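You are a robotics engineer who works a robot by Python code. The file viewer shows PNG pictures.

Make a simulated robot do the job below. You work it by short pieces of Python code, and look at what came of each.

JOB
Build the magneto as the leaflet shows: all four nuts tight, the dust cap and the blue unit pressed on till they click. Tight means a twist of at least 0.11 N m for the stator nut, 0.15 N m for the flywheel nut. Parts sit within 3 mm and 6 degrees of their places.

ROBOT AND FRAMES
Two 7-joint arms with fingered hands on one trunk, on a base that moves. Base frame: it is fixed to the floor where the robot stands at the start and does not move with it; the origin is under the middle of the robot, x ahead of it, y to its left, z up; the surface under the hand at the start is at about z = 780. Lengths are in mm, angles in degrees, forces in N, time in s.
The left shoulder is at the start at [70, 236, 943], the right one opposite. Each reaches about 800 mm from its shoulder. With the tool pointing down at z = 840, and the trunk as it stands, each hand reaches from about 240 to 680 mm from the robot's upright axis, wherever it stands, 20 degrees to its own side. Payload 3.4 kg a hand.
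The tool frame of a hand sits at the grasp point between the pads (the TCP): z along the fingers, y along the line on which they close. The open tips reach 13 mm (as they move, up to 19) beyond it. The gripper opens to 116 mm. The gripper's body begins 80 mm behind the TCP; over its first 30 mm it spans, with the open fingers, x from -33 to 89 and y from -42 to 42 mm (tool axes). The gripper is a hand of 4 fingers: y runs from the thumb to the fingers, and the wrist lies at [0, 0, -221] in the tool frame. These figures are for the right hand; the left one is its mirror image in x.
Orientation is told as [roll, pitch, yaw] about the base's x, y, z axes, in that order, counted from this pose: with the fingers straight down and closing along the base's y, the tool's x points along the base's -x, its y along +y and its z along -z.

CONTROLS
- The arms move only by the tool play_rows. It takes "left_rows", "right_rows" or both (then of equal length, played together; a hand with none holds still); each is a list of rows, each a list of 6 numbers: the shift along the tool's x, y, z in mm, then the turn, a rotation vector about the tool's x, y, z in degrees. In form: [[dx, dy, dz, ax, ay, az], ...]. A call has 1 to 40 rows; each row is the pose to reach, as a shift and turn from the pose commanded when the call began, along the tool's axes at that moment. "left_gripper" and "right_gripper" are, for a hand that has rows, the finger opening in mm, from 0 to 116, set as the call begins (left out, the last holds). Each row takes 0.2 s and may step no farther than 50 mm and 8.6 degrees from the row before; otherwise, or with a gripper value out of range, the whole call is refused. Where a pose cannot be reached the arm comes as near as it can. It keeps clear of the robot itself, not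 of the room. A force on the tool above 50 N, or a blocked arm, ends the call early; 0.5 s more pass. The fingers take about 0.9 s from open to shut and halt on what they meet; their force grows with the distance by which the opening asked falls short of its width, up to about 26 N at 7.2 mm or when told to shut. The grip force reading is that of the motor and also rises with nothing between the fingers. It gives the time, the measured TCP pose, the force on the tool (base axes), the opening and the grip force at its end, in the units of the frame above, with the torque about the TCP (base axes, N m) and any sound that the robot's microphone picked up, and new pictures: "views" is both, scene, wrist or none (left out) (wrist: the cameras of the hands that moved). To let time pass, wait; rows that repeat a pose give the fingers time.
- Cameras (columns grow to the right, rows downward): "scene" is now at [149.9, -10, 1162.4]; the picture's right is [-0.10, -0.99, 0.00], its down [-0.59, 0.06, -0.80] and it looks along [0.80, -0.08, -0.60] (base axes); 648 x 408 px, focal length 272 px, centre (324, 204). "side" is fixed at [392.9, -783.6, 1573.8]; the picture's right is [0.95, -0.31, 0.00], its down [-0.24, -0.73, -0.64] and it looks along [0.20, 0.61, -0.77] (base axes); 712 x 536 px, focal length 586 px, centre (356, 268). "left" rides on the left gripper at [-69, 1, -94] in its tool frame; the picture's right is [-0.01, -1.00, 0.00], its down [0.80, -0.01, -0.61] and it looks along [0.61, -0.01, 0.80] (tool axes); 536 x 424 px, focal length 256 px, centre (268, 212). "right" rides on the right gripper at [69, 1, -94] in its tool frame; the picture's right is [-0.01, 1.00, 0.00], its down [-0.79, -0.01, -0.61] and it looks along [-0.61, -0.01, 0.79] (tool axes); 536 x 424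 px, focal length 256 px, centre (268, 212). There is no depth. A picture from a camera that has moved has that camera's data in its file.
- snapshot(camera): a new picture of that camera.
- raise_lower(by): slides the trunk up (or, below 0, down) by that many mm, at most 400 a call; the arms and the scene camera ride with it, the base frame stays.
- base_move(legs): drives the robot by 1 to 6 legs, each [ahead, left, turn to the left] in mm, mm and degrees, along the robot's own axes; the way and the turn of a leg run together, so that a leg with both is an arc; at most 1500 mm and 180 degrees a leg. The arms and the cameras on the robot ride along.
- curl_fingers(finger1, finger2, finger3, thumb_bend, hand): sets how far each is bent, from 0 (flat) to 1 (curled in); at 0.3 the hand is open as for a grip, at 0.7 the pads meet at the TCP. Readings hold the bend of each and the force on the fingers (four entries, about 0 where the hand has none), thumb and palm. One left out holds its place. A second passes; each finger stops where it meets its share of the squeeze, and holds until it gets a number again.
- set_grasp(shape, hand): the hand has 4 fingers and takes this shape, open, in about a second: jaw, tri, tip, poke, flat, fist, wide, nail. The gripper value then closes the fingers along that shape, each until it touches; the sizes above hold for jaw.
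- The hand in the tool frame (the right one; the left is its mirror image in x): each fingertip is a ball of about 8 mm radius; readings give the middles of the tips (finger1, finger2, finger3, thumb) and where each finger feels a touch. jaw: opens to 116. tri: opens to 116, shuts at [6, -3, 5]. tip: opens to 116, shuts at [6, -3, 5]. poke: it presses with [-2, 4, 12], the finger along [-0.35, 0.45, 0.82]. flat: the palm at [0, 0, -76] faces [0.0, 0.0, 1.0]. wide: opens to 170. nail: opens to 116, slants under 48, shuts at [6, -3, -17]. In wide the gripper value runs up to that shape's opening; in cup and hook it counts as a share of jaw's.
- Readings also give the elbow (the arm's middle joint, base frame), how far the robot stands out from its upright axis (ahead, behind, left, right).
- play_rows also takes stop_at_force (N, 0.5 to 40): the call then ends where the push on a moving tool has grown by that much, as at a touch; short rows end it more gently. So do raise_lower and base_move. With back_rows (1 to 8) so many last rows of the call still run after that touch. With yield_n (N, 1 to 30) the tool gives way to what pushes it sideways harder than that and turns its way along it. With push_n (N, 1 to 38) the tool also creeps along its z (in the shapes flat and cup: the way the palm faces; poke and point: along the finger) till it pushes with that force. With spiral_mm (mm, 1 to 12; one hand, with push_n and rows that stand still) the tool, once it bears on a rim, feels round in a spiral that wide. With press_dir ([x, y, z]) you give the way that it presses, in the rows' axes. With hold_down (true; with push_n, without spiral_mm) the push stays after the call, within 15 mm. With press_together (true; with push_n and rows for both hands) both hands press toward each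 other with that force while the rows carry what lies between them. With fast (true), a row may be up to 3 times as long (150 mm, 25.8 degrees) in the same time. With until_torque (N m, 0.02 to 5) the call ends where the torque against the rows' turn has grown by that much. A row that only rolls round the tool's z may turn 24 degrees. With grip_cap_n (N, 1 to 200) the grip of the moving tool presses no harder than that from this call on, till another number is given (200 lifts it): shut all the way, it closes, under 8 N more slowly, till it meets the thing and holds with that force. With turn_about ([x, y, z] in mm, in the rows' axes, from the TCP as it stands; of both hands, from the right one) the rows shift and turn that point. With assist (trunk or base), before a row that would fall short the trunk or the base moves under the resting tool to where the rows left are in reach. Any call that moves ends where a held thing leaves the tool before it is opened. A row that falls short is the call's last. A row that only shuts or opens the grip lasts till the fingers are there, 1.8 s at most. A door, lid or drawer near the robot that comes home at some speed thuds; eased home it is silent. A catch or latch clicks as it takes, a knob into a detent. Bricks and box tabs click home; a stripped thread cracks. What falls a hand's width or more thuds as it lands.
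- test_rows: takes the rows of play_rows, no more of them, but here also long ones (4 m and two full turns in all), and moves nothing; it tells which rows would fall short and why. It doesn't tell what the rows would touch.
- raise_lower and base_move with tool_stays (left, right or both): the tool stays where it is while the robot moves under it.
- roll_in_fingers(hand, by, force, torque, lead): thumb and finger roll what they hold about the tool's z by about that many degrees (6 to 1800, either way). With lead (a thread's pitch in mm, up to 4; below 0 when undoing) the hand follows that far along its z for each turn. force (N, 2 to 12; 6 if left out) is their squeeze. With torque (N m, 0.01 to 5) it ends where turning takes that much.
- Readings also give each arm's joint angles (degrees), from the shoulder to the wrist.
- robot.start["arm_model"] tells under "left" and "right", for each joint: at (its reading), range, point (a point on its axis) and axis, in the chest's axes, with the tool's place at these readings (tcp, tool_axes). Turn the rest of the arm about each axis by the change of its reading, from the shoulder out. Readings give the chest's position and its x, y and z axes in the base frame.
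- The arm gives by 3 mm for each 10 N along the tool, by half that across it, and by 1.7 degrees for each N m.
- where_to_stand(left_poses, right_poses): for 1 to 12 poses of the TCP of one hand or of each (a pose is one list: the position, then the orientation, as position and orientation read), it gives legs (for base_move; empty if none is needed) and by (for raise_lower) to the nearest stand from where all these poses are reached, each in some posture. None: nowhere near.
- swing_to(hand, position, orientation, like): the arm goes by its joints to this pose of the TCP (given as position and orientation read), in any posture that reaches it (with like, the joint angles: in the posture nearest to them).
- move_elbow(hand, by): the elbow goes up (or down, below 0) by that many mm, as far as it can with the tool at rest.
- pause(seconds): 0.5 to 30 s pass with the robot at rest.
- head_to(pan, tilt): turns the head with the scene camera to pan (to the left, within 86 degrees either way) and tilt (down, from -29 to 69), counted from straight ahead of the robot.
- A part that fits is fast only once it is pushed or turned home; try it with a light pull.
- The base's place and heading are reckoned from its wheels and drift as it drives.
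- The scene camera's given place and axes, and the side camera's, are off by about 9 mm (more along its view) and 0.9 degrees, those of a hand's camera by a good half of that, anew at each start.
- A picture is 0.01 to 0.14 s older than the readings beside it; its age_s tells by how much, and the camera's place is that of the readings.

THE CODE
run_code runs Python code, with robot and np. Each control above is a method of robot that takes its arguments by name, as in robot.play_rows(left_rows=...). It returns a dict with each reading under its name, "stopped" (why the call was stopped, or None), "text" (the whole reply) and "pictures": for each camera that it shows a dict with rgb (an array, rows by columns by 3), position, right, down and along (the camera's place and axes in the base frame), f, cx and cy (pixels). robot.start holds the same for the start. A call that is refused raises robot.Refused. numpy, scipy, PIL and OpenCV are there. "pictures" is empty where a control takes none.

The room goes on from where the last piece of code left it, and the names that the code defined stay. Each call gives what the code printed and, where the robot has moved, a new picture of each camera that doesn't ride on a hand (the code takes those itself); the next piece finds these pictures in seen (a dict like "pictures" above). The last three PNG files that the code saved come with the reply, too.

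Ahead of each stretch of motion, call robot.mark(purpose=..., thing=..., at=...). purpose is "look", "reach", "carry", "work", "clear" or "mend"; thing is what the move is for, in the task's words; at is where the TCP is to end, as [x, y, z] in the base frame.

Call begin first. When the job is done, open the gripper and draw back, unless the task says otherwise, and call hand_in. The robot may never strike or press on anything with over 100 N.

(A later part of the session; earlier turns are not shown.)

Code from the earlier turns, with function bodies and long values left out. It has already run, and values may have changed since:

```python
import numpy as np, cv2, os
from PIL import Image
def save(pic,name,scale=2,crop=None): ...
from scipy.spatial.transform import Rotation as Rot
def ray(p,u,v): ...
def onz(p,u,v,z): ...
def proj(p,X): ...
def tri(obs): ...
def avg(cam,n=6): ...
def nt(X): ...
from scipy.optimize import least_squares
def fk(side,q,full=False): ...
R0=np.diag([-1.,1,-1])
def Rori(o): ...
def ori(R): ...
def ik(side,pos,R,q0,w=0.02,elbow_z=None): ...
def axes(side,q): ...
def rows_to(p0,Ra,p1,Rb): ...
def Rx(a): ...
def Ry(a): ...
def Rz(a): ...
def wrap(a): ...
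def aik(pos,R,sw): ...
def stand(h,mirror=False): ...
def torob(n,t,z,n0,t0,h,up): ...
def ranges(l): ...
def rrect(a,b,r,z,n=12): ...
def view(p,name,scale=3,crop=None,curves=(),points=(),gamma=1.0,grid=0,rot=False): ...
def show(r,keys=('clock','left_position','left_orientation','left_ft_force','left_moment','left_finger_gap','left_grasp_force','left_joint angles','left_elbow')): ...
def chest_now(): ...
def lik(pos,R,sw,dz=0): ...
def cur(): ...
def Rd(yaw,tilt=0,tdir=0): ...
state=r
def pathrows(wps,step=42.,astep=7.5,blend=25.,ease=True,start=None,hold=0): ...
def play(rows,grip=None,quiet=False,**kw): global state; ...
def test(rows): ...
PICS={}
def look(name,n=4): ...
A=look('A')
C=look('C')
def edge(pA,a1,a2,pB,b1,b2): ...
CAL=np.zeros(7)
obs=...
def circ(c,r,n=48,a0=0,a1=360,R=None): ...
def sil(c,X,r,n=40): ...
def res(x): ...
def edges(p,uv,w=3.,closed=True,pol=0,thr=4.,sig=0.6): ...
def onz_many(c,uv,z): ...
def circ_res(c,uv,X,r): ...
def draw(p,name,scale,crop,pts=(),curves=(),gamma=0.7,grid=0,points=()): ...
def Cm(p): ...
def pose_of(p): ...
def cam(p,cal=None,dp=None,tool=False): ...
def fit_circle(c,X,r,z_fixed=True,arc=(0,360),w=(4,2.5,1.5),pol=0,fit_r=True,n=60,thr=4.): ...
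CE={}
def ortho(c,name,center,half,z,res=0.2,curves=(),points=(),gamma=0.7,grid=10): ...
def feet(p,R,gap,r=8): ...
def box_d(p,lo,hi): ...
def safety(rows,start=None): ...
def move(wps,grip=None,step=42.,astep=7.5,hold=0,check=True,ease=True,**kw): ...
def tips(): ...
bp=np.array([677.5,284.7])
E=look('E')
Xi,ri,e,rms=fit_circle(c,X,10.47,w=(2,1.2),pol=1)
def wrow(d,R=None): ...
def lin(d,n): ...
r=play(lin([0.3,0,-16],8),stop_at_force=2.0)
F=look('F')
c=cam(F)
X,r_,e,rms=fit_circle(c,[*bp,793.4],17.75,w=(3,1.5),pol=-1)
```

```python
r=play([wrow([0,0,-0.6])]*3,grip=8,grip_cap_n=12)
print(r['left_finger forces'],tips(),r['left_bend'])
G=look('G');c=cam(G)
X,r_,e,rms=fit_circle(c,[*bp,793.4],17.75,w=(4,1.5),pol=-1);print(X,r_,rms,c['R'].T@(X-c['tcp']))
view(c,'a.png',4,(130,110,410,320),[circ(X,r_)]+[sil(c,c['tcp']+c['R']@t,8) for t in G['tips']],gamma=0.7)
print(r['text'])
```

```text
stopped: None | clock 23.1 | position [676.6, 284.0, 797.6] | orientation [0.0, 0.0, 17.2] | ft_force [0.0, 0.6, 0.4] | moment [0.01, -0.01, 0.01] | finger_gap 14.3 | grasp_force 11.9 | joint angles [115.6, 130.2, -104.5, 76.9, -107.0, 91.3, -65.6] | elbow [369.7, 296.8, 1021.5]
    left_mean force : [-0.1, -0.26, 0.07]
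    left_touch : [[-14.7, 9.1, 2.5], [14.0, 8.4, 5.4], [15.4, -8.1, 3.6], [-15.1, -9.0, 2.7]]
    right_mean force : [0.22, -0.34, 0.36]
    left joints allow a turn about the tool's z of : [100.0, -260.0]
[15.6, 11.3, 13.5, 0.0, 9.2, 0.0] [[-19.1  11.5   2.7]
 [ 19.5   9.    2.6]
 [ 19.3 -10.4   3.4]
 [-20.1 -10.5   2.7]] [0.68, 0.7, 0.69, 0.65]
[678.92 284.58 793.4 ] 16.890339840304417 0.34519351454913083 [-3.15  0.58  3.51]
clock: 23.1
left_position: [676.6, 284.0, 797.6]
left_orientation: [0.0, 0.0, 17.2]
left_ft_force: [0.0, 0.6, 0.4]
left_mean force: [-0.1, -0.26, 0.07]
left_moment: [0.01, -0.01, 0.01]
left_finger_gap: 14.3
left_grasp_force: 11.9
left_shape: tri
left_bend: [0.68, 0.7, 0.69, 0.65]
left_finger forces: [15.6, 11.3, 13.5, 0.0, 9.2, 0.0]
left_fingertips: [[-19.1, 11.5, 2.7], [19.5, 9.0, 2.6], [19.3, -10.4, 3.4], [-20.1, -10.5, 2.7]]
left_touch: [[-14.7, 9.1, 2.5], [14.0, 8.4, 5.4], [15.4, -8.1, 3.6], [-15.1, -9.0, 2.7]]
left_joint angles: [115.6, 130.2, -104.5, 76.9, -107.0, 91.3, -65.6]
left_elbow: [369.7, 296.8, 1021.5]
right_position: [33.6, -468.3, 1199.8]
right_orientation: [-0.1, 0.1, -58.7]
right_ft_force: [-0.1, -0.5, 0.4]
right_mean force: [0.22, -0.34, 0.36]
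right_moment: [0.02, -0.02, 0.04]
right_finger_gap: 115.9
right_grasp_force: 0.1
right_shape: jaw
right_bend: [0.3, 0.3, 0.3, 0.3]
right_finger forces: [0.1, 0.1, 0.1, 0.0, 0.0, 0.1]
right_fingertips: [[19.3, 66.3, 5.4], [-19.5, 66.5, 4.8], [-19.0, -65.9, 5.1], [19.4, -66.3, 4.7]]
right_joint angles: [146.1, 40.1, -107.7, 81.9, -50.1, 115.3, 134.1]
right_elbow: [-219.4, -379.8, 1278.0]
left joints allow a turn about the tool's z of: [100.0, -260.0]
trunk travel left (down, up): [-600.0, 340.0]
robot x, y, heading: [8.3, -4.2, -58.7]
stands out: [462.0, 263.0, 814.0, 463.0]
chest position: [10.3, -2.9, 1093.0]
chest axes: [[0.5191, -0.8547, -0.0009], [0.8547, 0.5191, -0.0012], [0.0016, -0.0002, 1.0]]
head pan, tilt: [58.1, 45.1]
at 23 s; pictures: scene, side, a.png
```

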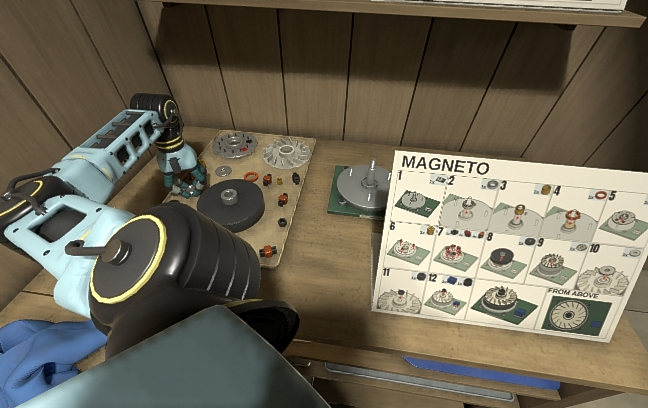

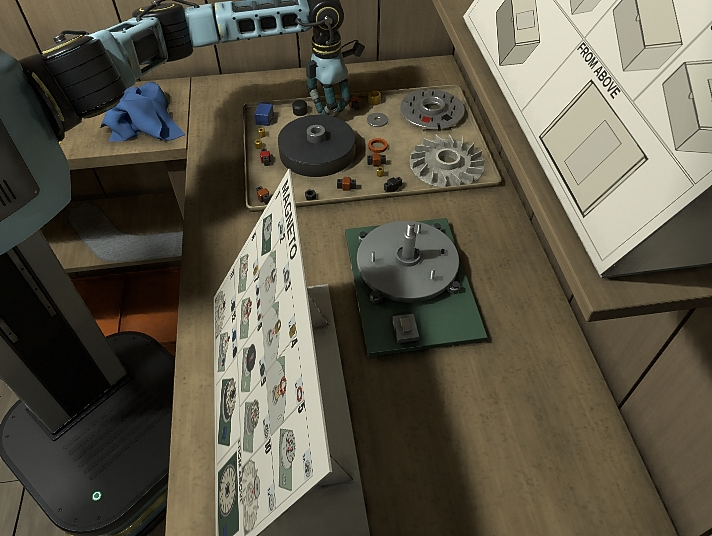

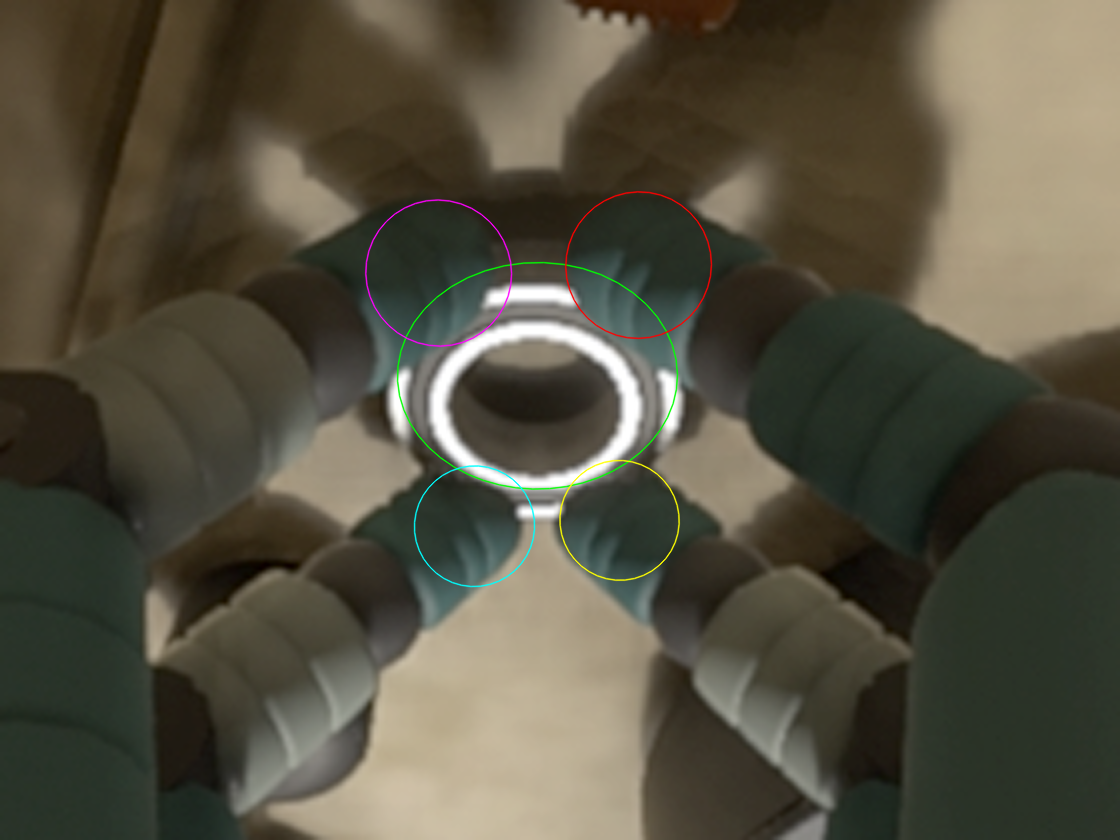

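```python
robot.mark(purpose='carry',thing='bearing',at=[676,-190,830])
r=move([((676.6,284,830),Rd(17),25),((690,200,875),Rd(12)),((690,0,905),Rd(0)),((676,-135,912),Rd(-10))])
print(r['left_finger forces'],tips(),r.get('left_touch'))
H=look('H');c=cam(H)
view(c,'a.png',2.5,gamma=0.8)
ct=cam(H,tool=True)
```

```text
stopped: None | clock 26.3 | position [674.5, -134.6, 911.8] | orientation [-0.2, 0.2, -10.3] | ft_force [0.1, 0.3, 0.3] | moment [0.01, 0.0, -0.05] | finger_gap 14.1 | grasp_force 11.9 | joint angles [103.3, 78.4, -98.7, 83.6, -87.6, 94.4, -36.5] | elbow [511.6, 127.3, 1113.1]
    left_touch : [[-15.5, 9.6, 2.8], [15.3, 7.2, 3.0], [15.5, -7.1, 2.7], [-15.3, -8.7, 3.6]]
    left joints allow a turn about the tool's z of : [130.0, -200.0]
[15.6, 11.0, 14.7, 0.0, 9.7, 0.1] [[-19.1  11.5   2.7]
 [ 19.5   9.    2.6]
 [ 19.3 -10.4   3.4]
 [-20.1 -10.5   2.7]] [[-15.5, 9.6, 2.8], [15.3, 7.2, 3.0], [15.5, -7.1, 2.7], [-15.3, -8.7, 3.6]]
at 26 s; pictures: scene, side, a.png
```

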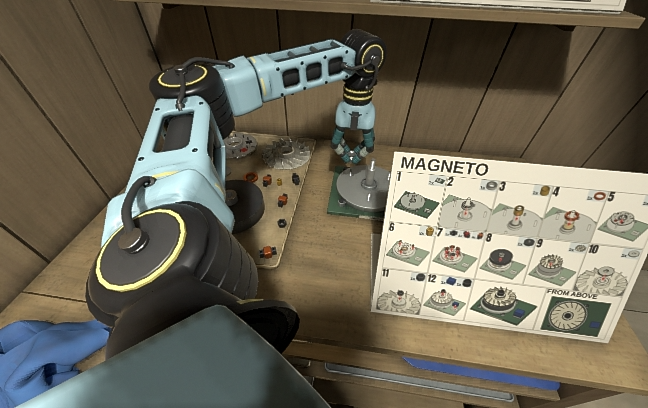

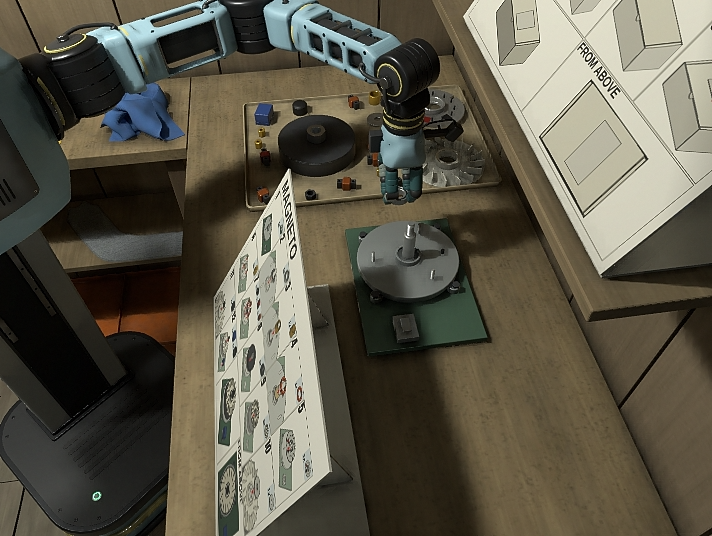

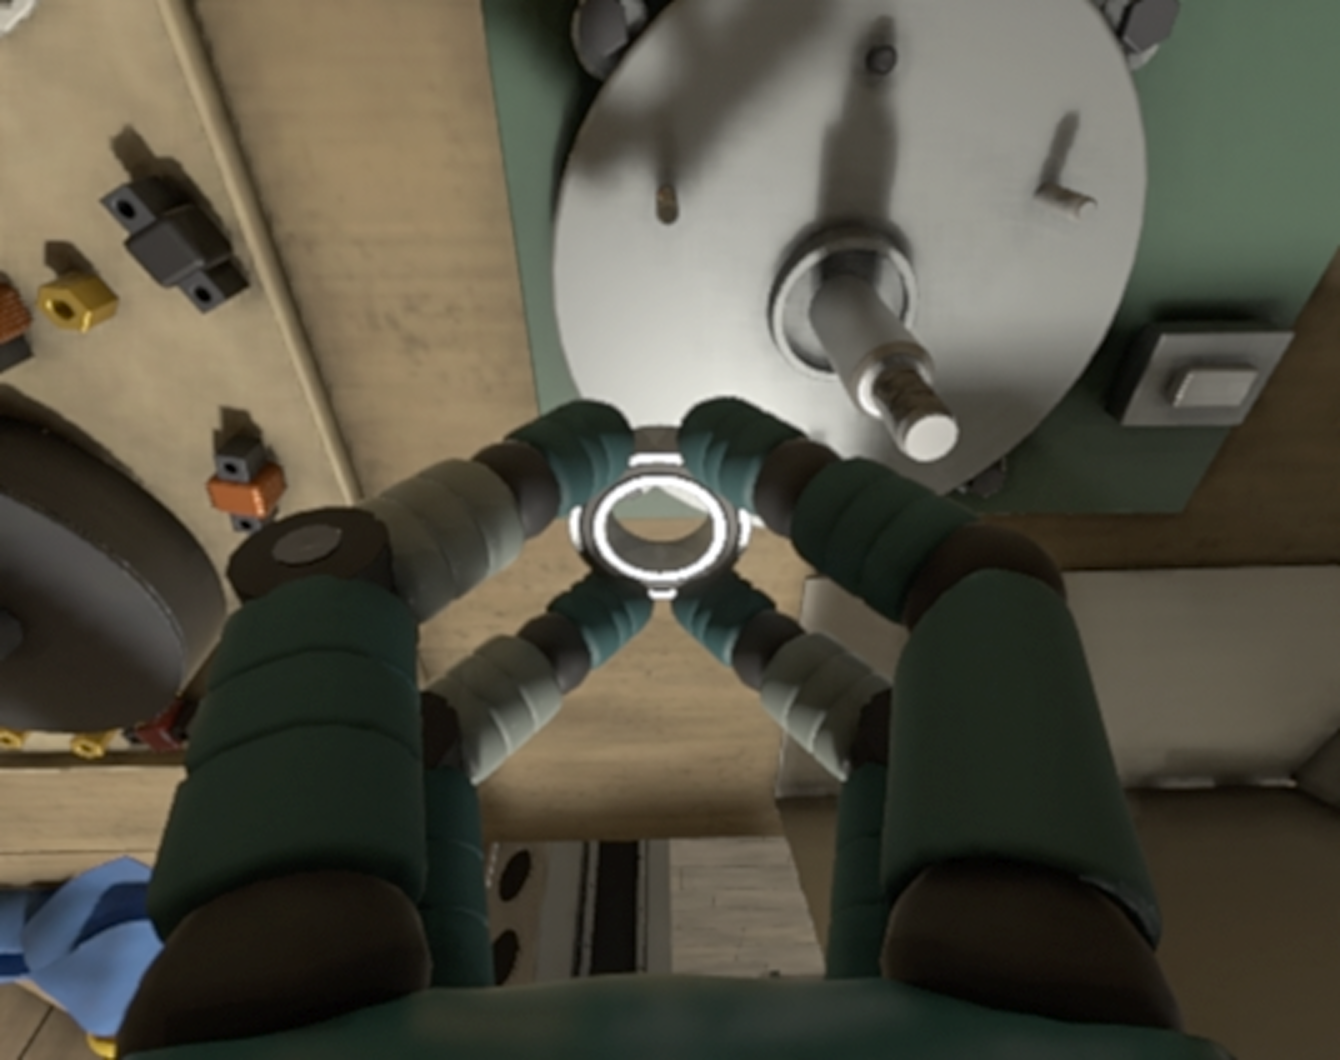

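```python
def tcam(p,cal=None):
    """camera in a tool frame turned so that z is up (x,y as base axes at yaw 0)"""
    c=cam(p,cal,tool=True)
    for k in('position','right','down','along'): c[k]=R0@c[k]
    return c
def ring2(c,X,r1,r2,z_fixed=True):
    a=fit_circle(c,X,r1,w=(2,1.2),pol=1);b=fit_circle(c,a[0],r2,w=(1.5,1.2),pol=-1);return a,b
for k in 'CEF':
    a,b=ring2(cam(PICS[k]),[677.4,284.9,793.4],10.6,13.0);print(k,a[0],b[0],a[1],b[1],(a[1]+b[1])/2);CE['b1',k]=a[2];CE['b2',k]=b[2]
ct=tcam(H)
for z in (-4,-2,0):
    X0_=onz(ct,660/2.5,528/2.5,z);a,b=ring2(ct,X0_,10.6,13.);print('held',z,a[0],b[0],a[1],b[1],(a[1]+b[1])/2)
CE['b1','H']=a[2];CE['b2','H']=b[2]
view(cam(H),'a.png',6,(210,0,470,200),grid=10,gamma=0.9)
view(cam(A),'b.png',7,(235,0,425,140),grid=10,gamma=0.9)
```

```text
C [677.58 284.68 793.4 ] [677.36 284.64 793.4 ] 10.470630997336063 12.931910074650656 11.701270535993359
E [677.44 285.14 793.4 ] [677.29 285.06 793.4 ] 10.733449047682862 12.966436412843441 11.849942730263152
F [677.33 285.   793.4 ] [677.24 284.98 793.4 ] 10.714791176526939 12.905039778976084 11.809915477751511
held -4 [-1.02  0.8  -4.  ] [-1.23  0.79 -4.  ] 10.97991444804362 13.074881641941017 12.027398044992319
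held -2 [ 0.53  0.8  -2.  ] [ 0.32  0.8  -2.  ] 10.758329906189228 12.812310377583568 11.785320141886398
held 0 [2.07 0.8  0.  ] [1.86 0.8  0.  ] 10.542121877416188 12.559571555568308 11.550846716492249
at 26 s; pictures: a.png, b.png
```

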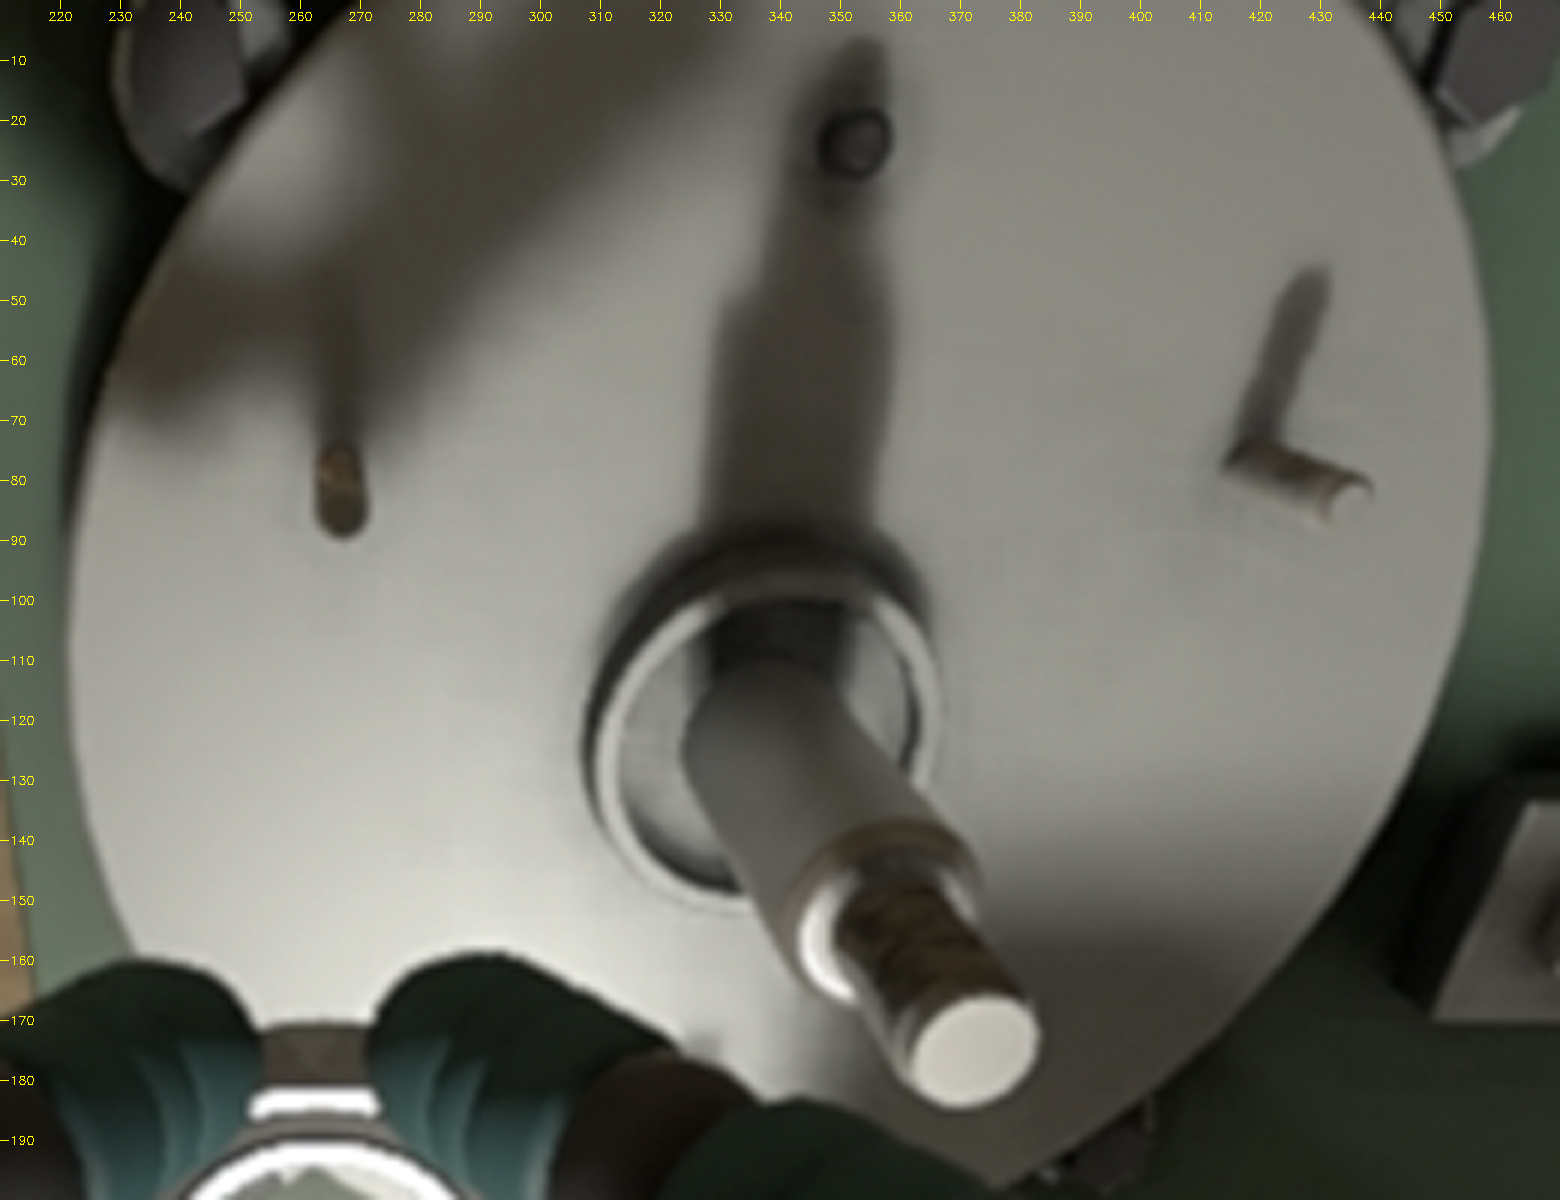

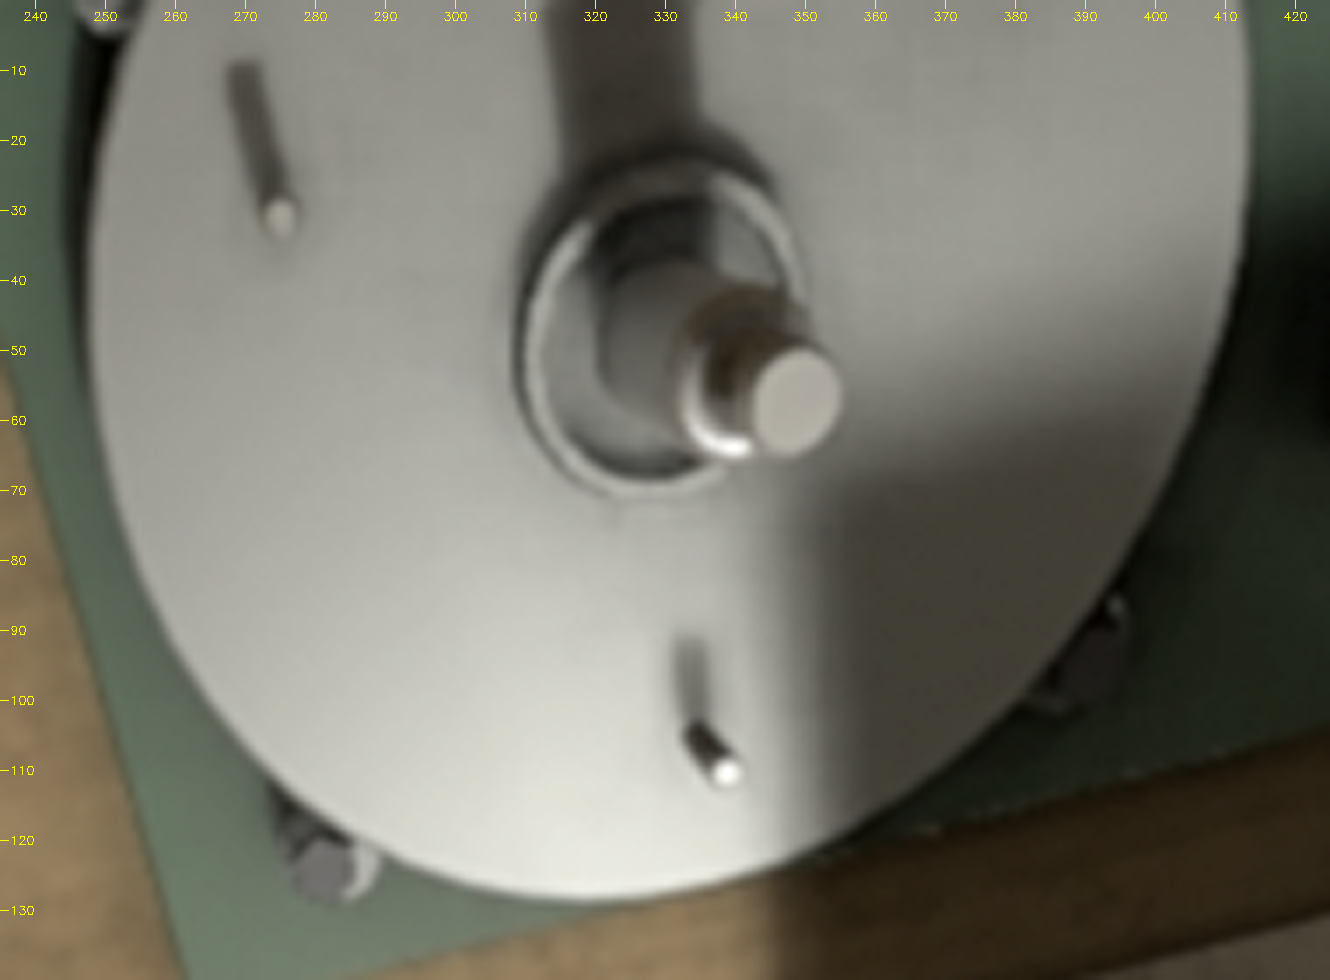

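```python
cH,cA=cam(H),cam(A)
print('top',tri([(cH,372.3,175.2),(cA,348.7,57.5)]))
print('collar',tri([(cH,337.5,123),(cA,329.7,46.5)]))
print('studL',tri([(cH,267,85),(cA,275,31)]))
ax=tri([(cH,372.3,175.2),(cA,348.7,57.5)])[0]
ims=[]
for k,c in (('H',cH),('A',cA)):
    cv=[];pts=[]
    X,r_,e,rms=fit_circle(c,ax,5.5,w=(2.5,1.5),pol=-1);CE['top',k]=e;print(k,'top',X,r_,rms);cv.append(circ(X,r_));pts.append(e)
    X,r_,e,rms=fit_circle(c,[*ax[:2],815],88,w=(6,3,1.5),pol=-1,n=120);CE['disc',k]=e;print(k,'disc',X,r_,rms,len(e));cv.append(circ(X,r_,120));pts.append(e)
    X,r_,e,rms=fit_circle(c,[*ax[:2],822],21.5,w=(2,1.2),pol=-1,n=60);CE['col',k]=e;print(k,'col',X,r_,rms,len(e));cv.append(circ(X,r_));pts.append(e)
    draw(c,k+'.png',5,(210,0,470,200),pts,cv,gamma=0.9)
```

```text
top (array([ 674.71, -192.01,  891.41]), array([0.1, 0.1]))
collar (array([ 676.08, -192.07,  813.94]), array([0.38, 0.38]))
studL (array([ 713.51, -144.01,  824.8 ]), array([0.5, 0.5]))
H top [ 674.49 -191.98  891.41] 5.423465439798245 0.17908167792351118
H disc [ 676.79 -190.06  815.  ] 85.52838646940285 0.28569323080523595 55
H col [ 675.61 -191.38  822.  ] 21.173807415764646 0.42337107534484064 10
A top [ 674.65 -192.04  891.41] 5.179817081772848 0.2873060609036044
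A disc [ 675.2  -191.02  815.  ] 86.33825032375215 0.2871605150325235 77
A col [ 675.61 -190.98  822.  ] 20.824137617528674 0.26457158426599153 37
at 26 s; pictures: H.png, A.png
```

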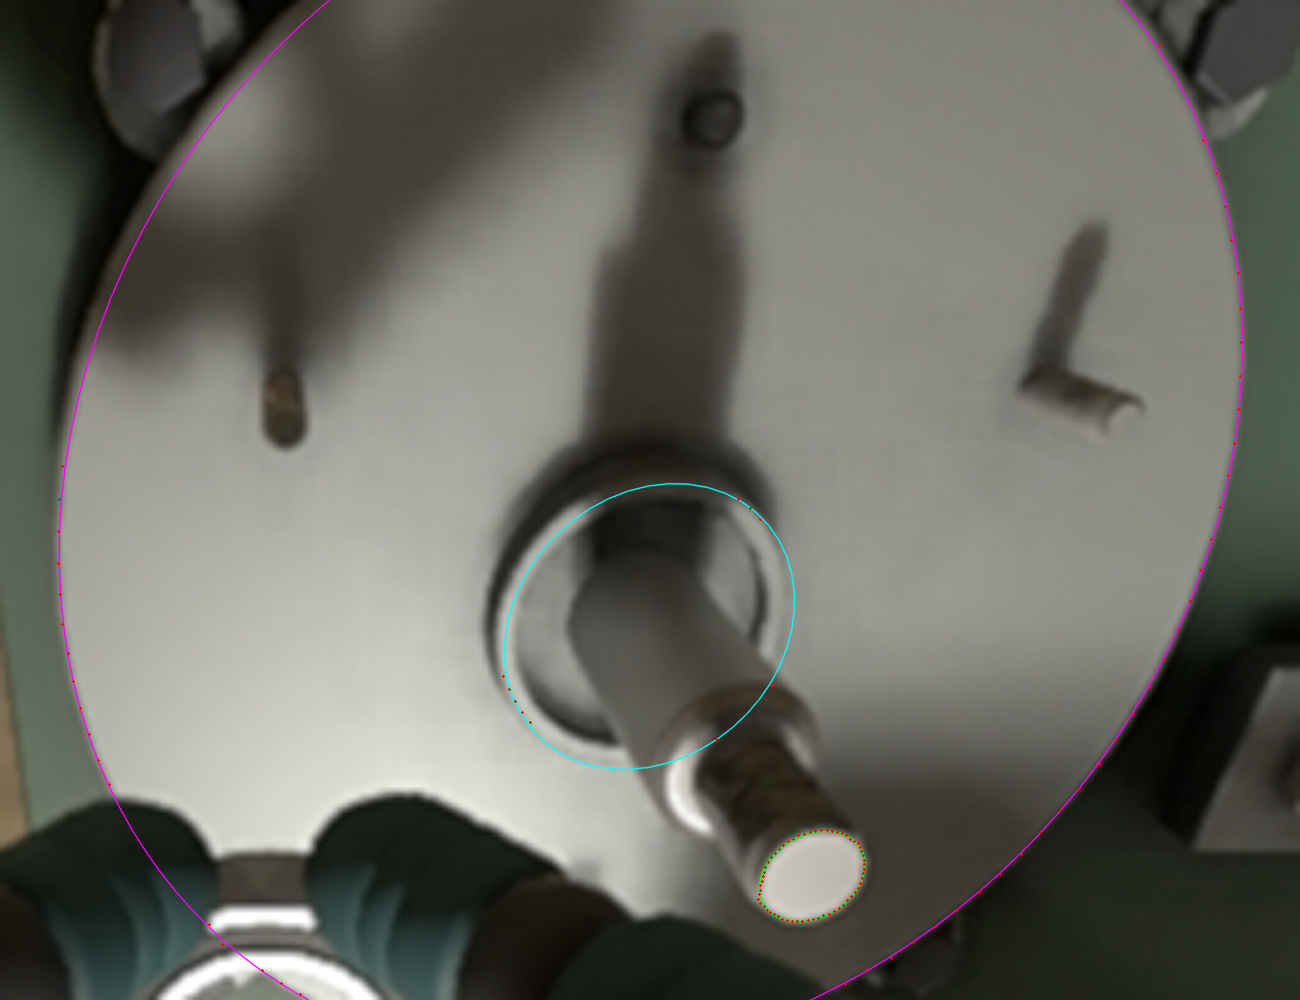

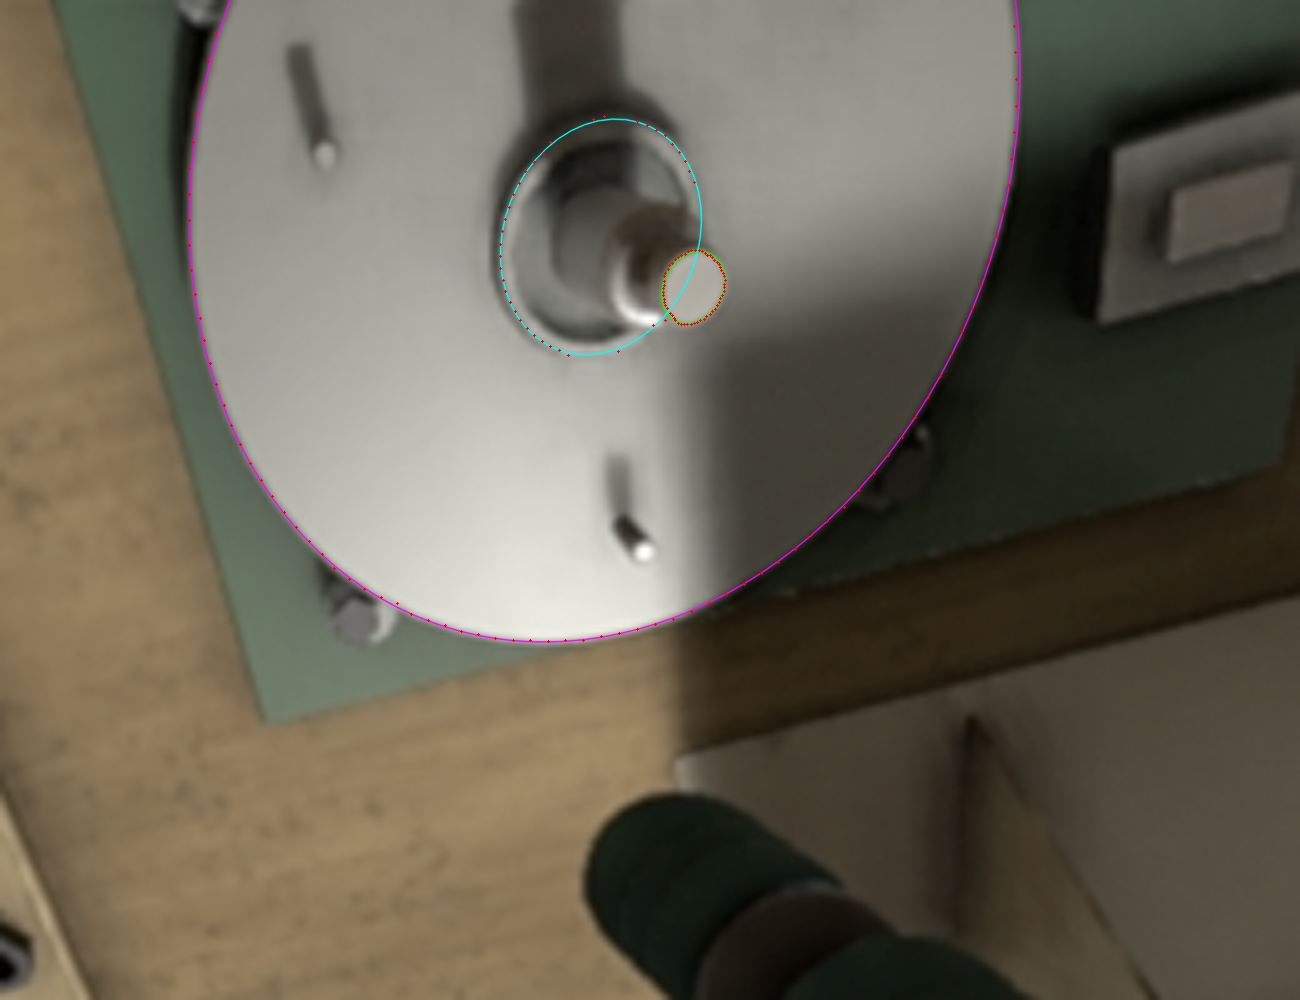

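```python
def bundle(circs,ptobs,groups,extra=None,fitcal=True,sp=0.6,sr=0.08,verbose=True):
    """circs: name->(group,z,r); groups: name->xy; ptobs: name->{view:(u,v)}"""
    global CAL
    views=sorted({k for (n,k) in CE if n in circs}|{k for n in ptobs for k in ptobs[n]})
    gn=list(groups);cn=list(circs);pn=list(ptobs)
    x0=np.r_[CAL,np.zeros(6*len(views)),np.ravel([groups[g] for g in gn]),np.ravel([circs[n][1:] for n in cn]),np.ravel([tri([(cam(PICS[k]),*uv) for k,uv in ptobs[n].items()])[0] for n in pn])]
    def unpack(x):
        i=7;dp=x[i:i+6*len(views)].reshape(-1,6);i+=dp.size
        g=dict(zip(gn,x[i:i+2*len(gn)].reshape(-1,2)));i+=2*len(gn)
        cz=dict(zip(cn,x[i:i+2*len(cn)].reshape(-1,2)));i+=2*len(cn)
        return x[:7],dp,g,cz,dict(zip(pn,x[i:].reshape(-1,3)))
    def f(x):
        cal,dp,g,cz,P=unpack(x);cs={k:cam(PICS[k],cal,dp[i]) for i,k in enumerate(views)};e=[]
        for (n,k),uv in CE.items():
            if n in circs and len(uv)>4: e.append(circ_res(cs[k],uv,np.r_[g[circs[n][0]],cz[n][0]],cz[n][1])/0.3*np.sqrt(min(1,10/len(uv))))
        for n in pn:
            for k,uv in ptobs[n].items(): e.append((proj(cs[k],P[n])-uv)/0.6)
        e+=[dp[:,:3].ravel()/sp,dp[:,3:].ravel()/sr,cal[:3]/5,cal[3:6]/0.6,cal[6:]/0.3]
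        if not fitcal: e.append((cal-x0[:7])*1e3)
        if extra: e.append(extra(cal,g,cz,P,cs))
        return np.concatenate(e)
    s=least_squares(f,x0,loss='soft_l1',f_scale=1.5);cal,dp,g,cz,P=unpack(s.x)
    sd=unpack(np.sqrt(np.diag(np.linalg.pinv(s.jac.T@s.jac))))
    if verbose:
        print('cal',cal,'+-',sd[0],'rms',np.sqrt(np.mean(s.fun**2)))
        for i,k in enumerate(views):print('  dp',k,dp[i])
        for k in g:print('  ',k,g[k],sd[2][k])
        for k in cz:print('  ',k,cz[k],sd[3][k])
    CAL=cal.copy()
    for i,k in enumerate(views):PICS[k]['dp']=dp[i].copy()
    return g,cz,P
held1,held2=CE.pop(('b1','H')),CE.pop(('b2','H'))
for k in (('seal_o','A'),('seal_i','A'),('col','H')): CE.pop(k,None)
circs=dict(top=('ax',891.4,5.4),disc=('ax',810,88),b1=('bear',793.4,10.6),b2=('bear',793.4,12.9),washer=('wash',788,23.6),seal_o=('seal',789.5,20),seal_i=('seal',789.5,14))
groups=dict(ax=(674.7,-192),bear=(677.4,285),wash=(767,222),seal=(737,137))
ptobs={n:{k:(u/2,v/2) for k,(u,v) in obs[n].items()} for n in ('nutC','fnut','blk1','o2a','o2b','o1b','nutB','seal')}
ptobs['blk1']['H']=(126/2.5,208/2.5);ptobs['nutC']['H']=(62/2.5,308/2.5);ptobs['blk2']=dict(A=(493/3,288/3),H=(203/2.5,295/2.5))
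ptobs['blk1']['A']=(434/3,231/3);ptobs['nutC']['A']=(398/3,329/3);ptobs['o2a']['A']=(312/3,326/3);ptobs.pop('o2b');ptobs.pop('seal');ptobs.pop('nutB');ptobs['fnut']['A']=(629/3,578/3);ptobs['fnut']['B']=(899/3,824/3)
def extra(cal,g,cz,P,cs):
    ct=tcam(H,cal);rm=(cz['b1'][1]+cz['b2'][1])/2
    ff=lambda x:np.r_[circ_res(ct,held1,x[:3],rm-x[3]),circ_res(ct,held2,x[:3],rm+x[3])]
    x=np.array([0.4,0.8,-2.2,1.0])
    for it in range(2):
        r0=ff(x);J=np.stack([(ff(x+np.eye(4)[i]*0.01)-r0)/0.01 for i in range(4)],1);x=x-np.linalg.lstsq(J,r0,rcond=None)[0]
    extra.x=x
    return np.array([(x[0]-0.3)/0.4,(x[1]-0.1)/0.25,(cz['b1'][0]-cz['b2'][0])/0.05,(cz['seal_o'][0]-cz['seal_i'][0])/0.05,(cz['b1'][0]-794)/1.0])
g,cz,P=bundle(circs,ptobs,groups,extra);print(P,extra.x)
```

```text
cal [-0.27 -3.99 -3.9   0.16  0.57  0.55  0.05] +- [0.35 0.78 2.3  0.12 0.1  0.13 0.26] rms 0.3370642302698772
  dp A [ 0.25  0.1  -0.12  0.04 -0.03 -0.13]
  dp B [-0.08  0.32 -0.55 -0.01  0.01  0.05]
  dp C [-0.06  0.13  0.86 -0.03 -0.01 -0.  ]
  dp E [-0.08 -0.18 -0.14  0.   -0.01 -0.  ]
  dp F [ 0.21 -0.    0.24  0.   -0.   -0.  ]
  dp H [-0.23 -0.38 -0.11 -0.02  0.    0.05]
   ax [ 674.84 -191.73] [1.51 0.71]
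   bear [677.78 284.36] [0.51 0.45]
   wash [766.83 221.53] [1.15 0.76]
   seal [808.34 122.25] [3.6  1.02]
   top [892.77   5.22] [2.4  0.06]
   disc [809.75  87.17] [2.57 0.58]
   b1 [793.96  10.48] [0.99 0.17]
   b2 [794.    12.69] [0.99 0.21]
   washer [787.47  23.65] [1.94 0.1 ]
   seal_o [997.08   0.07] [10.51  1.03]
   seal_i [997.08   0.05] [10.52  0.73]
{'nutC': array([713.91,  53.2 , 796.7 ]), 'fnut': array([563.97,  33.47, 793.94]), 'blk1': array([736.7 ,  11.76, 799.18]), 'o2a': array([729.59,  83.8 , 797.7 ]), 'o1b': array([736.26, 276.81, 800.89]), 'blk2': array([710.33,   3.94, 800.41])} [ 0.31  0.11 -1.94  1.01]
at 26 s; pictures: none, as the robot has not moved
```

```python
AX=g['ax'].copy();ZTOP=892.8;ZDISC=809.8
for k in (('seal_o','B'),('seal_i','B')): CE.pop(k,None)
r=move([((AX[0]-0.3,AX[1],913),Rd(-10))])
I=look('I');c=cam(I)
view(c,'a.png',5,(170,80,370,280),[circ([*AX,ZTOP],5.3),circ([*AX,ZDISC+6],21),circ([*AX,ZDISC],87.2)],gamma=0.9)
print(c['tcp'],I['tcp'])
X,r_,e,rms=fit_circle(c,[*AX,ZDISC],87.2,w=(3,1.5),pol=-1,n=120);print(X,r_,rms,len(e))
```

```text
stopped: None | clock 27.3 | position [673.9, -192.7, 913.6] | orientation [0.2, 0.0, -9.8] | ft_force [-1.0, -0.5, -0.1] | moment [0.0, 0.02, 0.02] | finger_gap 14.0 | grasp_force 11.7 | joint angles [105.1, 66.8, -103.4, 74.4, -84.7, 92.0, -34.1] | elbow [522.1, 74.6, 1122.3]
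    left_touch : [[-14.9, 9.1, 3.4], [14.6, 6.8, 3.5], [15.3, -7.4, 2.8], [-14.6, -9.8, 2.8]]
    left joints allow a turn about the tool's z of : [130.0, -200.0]
[ 673.9  -192.46  913.61] [ 673.9 -192.7  913.6]
[ 674.74 -190.46  809.8 ] 87.46520952299778 0.40464625397930215 63
at 27 s; pictures: scene, side, a.png
```

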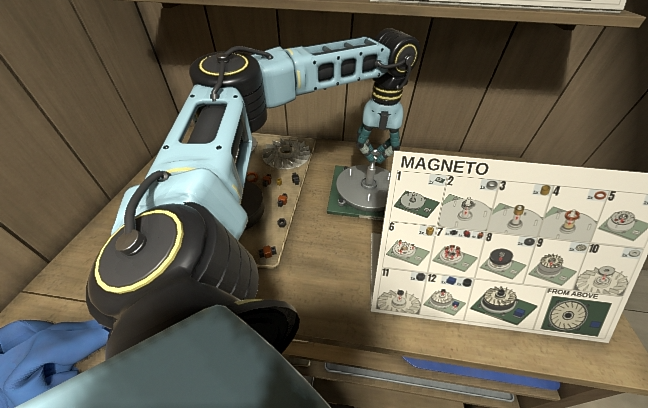

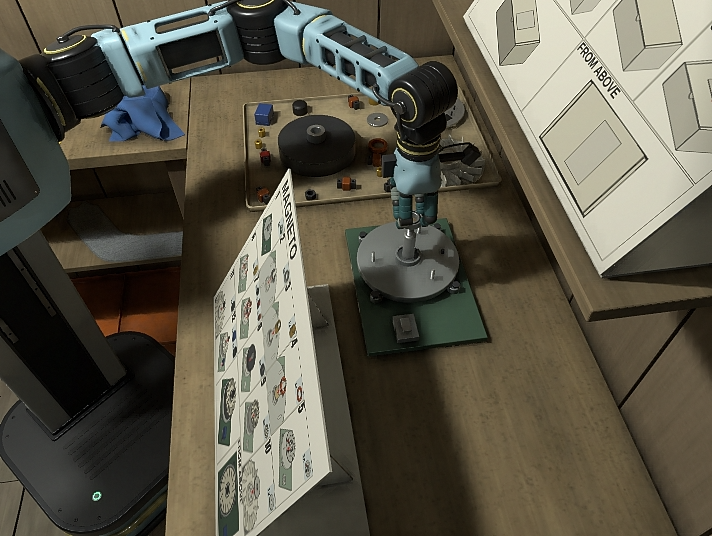

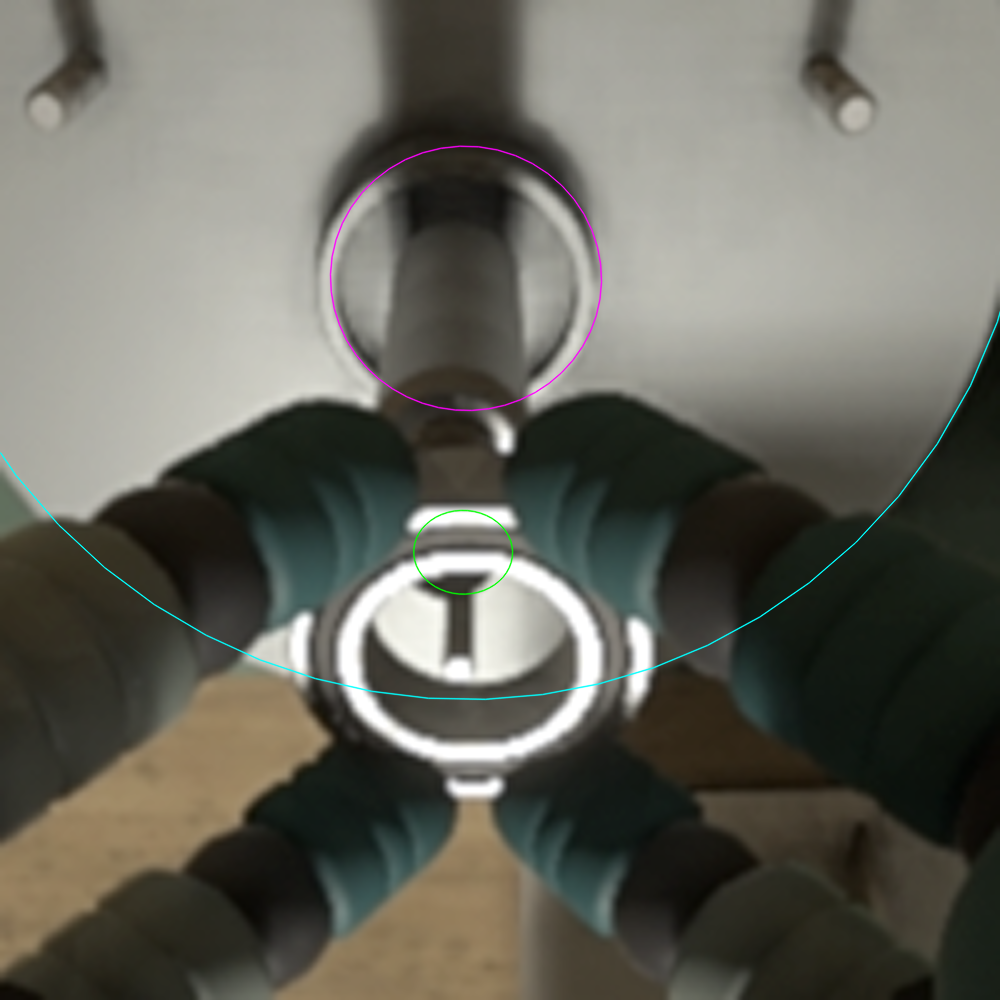

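```python
rows=[wrow([0.5,1.8,-4]),wrow([0.5,1.8,-9]),wrow([0.5,1.8,-14]),wrow([0.5,1.8,-19]),wrow([0.5,1.8,-23])]
r=play(rows,stop_at_force=4)
J=look('J');c=cam(J);ct=tcam(J)
X,r_,e,rms=fit_circle(c,[AX[0],AX[1]+1,ZTOP],5.3,w=(3,1.5),pol=-1);print('top',X,r_,rms,len(e),R0@c['R'].T@(X-c['tcp']));CE['top','J']=e
X2,r2,e2,rms=fit_circle(c,[*AX,ZDISC],87.2,w=(3,1.5),pol=-1,n=120);print('disc',X2,r2,rms,len(e2))
a,b=ring2(ct,[0.3,0.1,-1.94],10.6,12.7);print(a[:2],b[:2])
draw(c,'a.png',5,(170,80,370,280),[e],[circ(X,r_),circ([*AX,ZDISC+6],21),circ(X2,r2)],gamma=0.9);print(c['tcp'])
```

```text
stopped: None | clock 28.9 | position [676.2, -191.4, 890.8] | orientation [0.1, -0.1, -9.8] | ft_force [0.4, -1.1, 0.0] | moment [-0.01, -0.05, 0.01] | finger_gap 14.0 | grasp_force 12.0 | joint angles [102.5, 67.3, -103.9, 74.7, -85.1, 88.9, -34.4] | elbow [523.6, 75.8, 1116.9]
    left_touch : [[-14.9, 9.5, 3.0], [15.3, 7.2, 2.9], [15.0, -7.5, 3.0], [-14.8, -9.0, 3.2]]
    left joints allow a turn about the tool's z of : [130.0, -200.0]
top [ 674.24 -190.62  892.8 ] 5.361774978933169 0.20482250922619447 42 [-2.22  0.61  2.46]
disc [ 674.85 -191.19  809.8 ] 87.64732890543968 0.3493519583081932 57
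(array([ 0.28,  0.08, -1.94]), np.float64(10.520495879996227)) (array([ 0.26,  0.09, -1.94]), np.float64(12.607956449001458))
[ 676.33 -191.6   890.35]
at 29 s; pictures: scene, side, a.png
```

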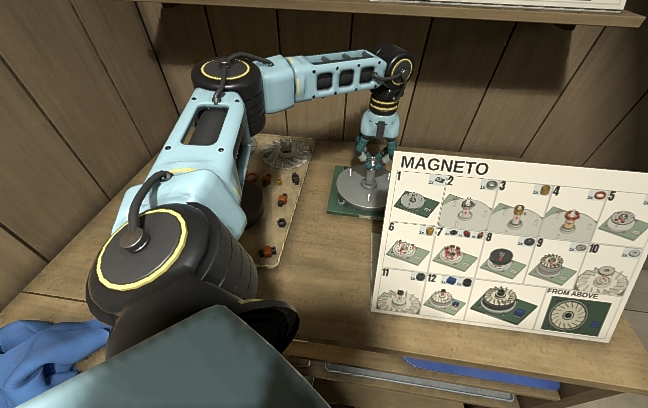

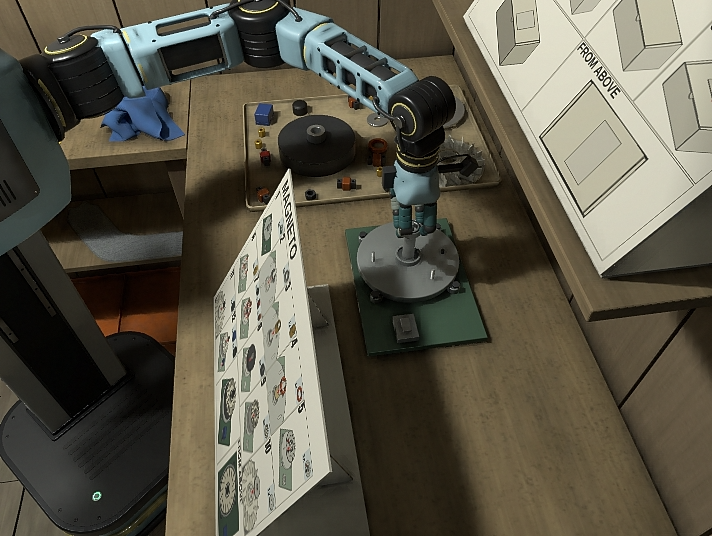

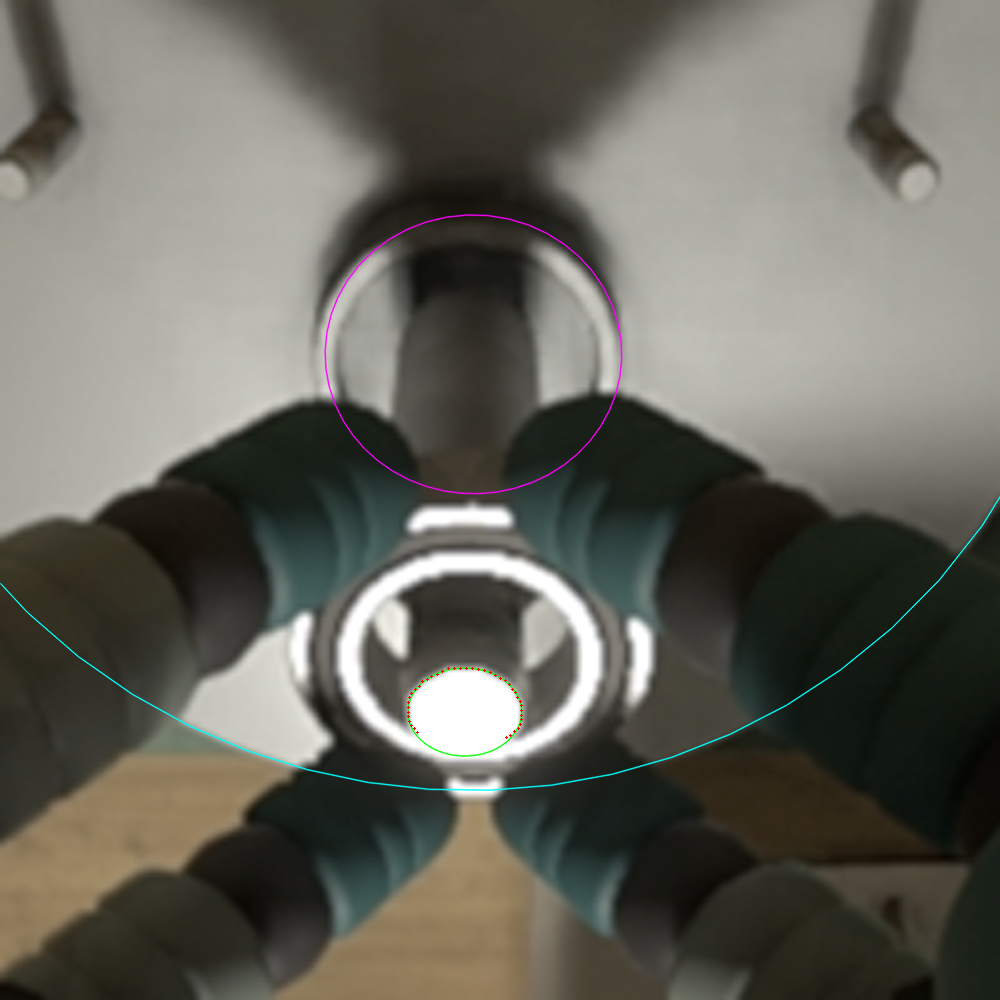

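```python
d=np.array([-1.9,0.7,0])
rows=[wrow(d+[0,0,-z]) for z in (2,5,8,11,14,17,21,25,30,35,40,45,50,54,57,60,62,64,66,68)]
r=play(rows,stop_at_force=5,yield_n=2)
K=look('K');c=cam(K);ct=tcam(K);print(r.get('left_touch'),r['left_finger forces'])
a,b=ring2(ct,[0.3,0.1,-1.94],10.6,12.7);print(a[:2],b[:2])
view(c,'a.png',4,(130,80,400,380),[circ([*AX,ZDISC+7],21.3),circ([*AX,ZDISC],87.4)],gamma=0.9);print(c['tcp'])
```

```text
stopped: stopped in row 6 (left hand): the force on the tool changed by as much as was asked; the commanded pose now lies on the row's line, as far along as the tool got | clock 30.5 | position [674.5, -188.3, 881.7] | orientation [0.1, -0.4, -10.0] | ft_force [1.3, -0.4, -1.2] | moment [-0.03, -0.01, 0.0] | finger_gap 14.0 | grasp_force 12.1 | joint angles [101.4, 67.9, -103.9, 75.6, -85.4, 87.6, -34.1] | elbow [519.5, 77.3, 1111.5]
    left_touch : [[-15.2, 9.4, 2.6], [14.8, 7.0, 2.7], [14.7, -6.4, 3.2], [-15.2, -8.9, 1.7]]
    left joints allow a turn about the tool's z of : [130.0, -200.0]
    stopped in row 6 (left hand) : the force on the tool changed by as much as was asked; the commanded pose now lies on the row's line, as far along as the tool got
[[-15.2, 9.4, 2.6], [14.8, 7.0, 2.7], [14.7, -6.4, 3.2], [-15.2, -8.9, 1.7]] [16.7, 10.9, 14.8, 0.0, 11.0, 0.1]
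(array([ 0.44,  0.1 , -1.94]), np.float64(10.510605288006913)) (array([ 0.24,  0.06, -1.94]), np.float64(12.58812281535714))
[ 674.7  -189.42  881.48]
at 31 s; pictures: scene, side, a.png
```

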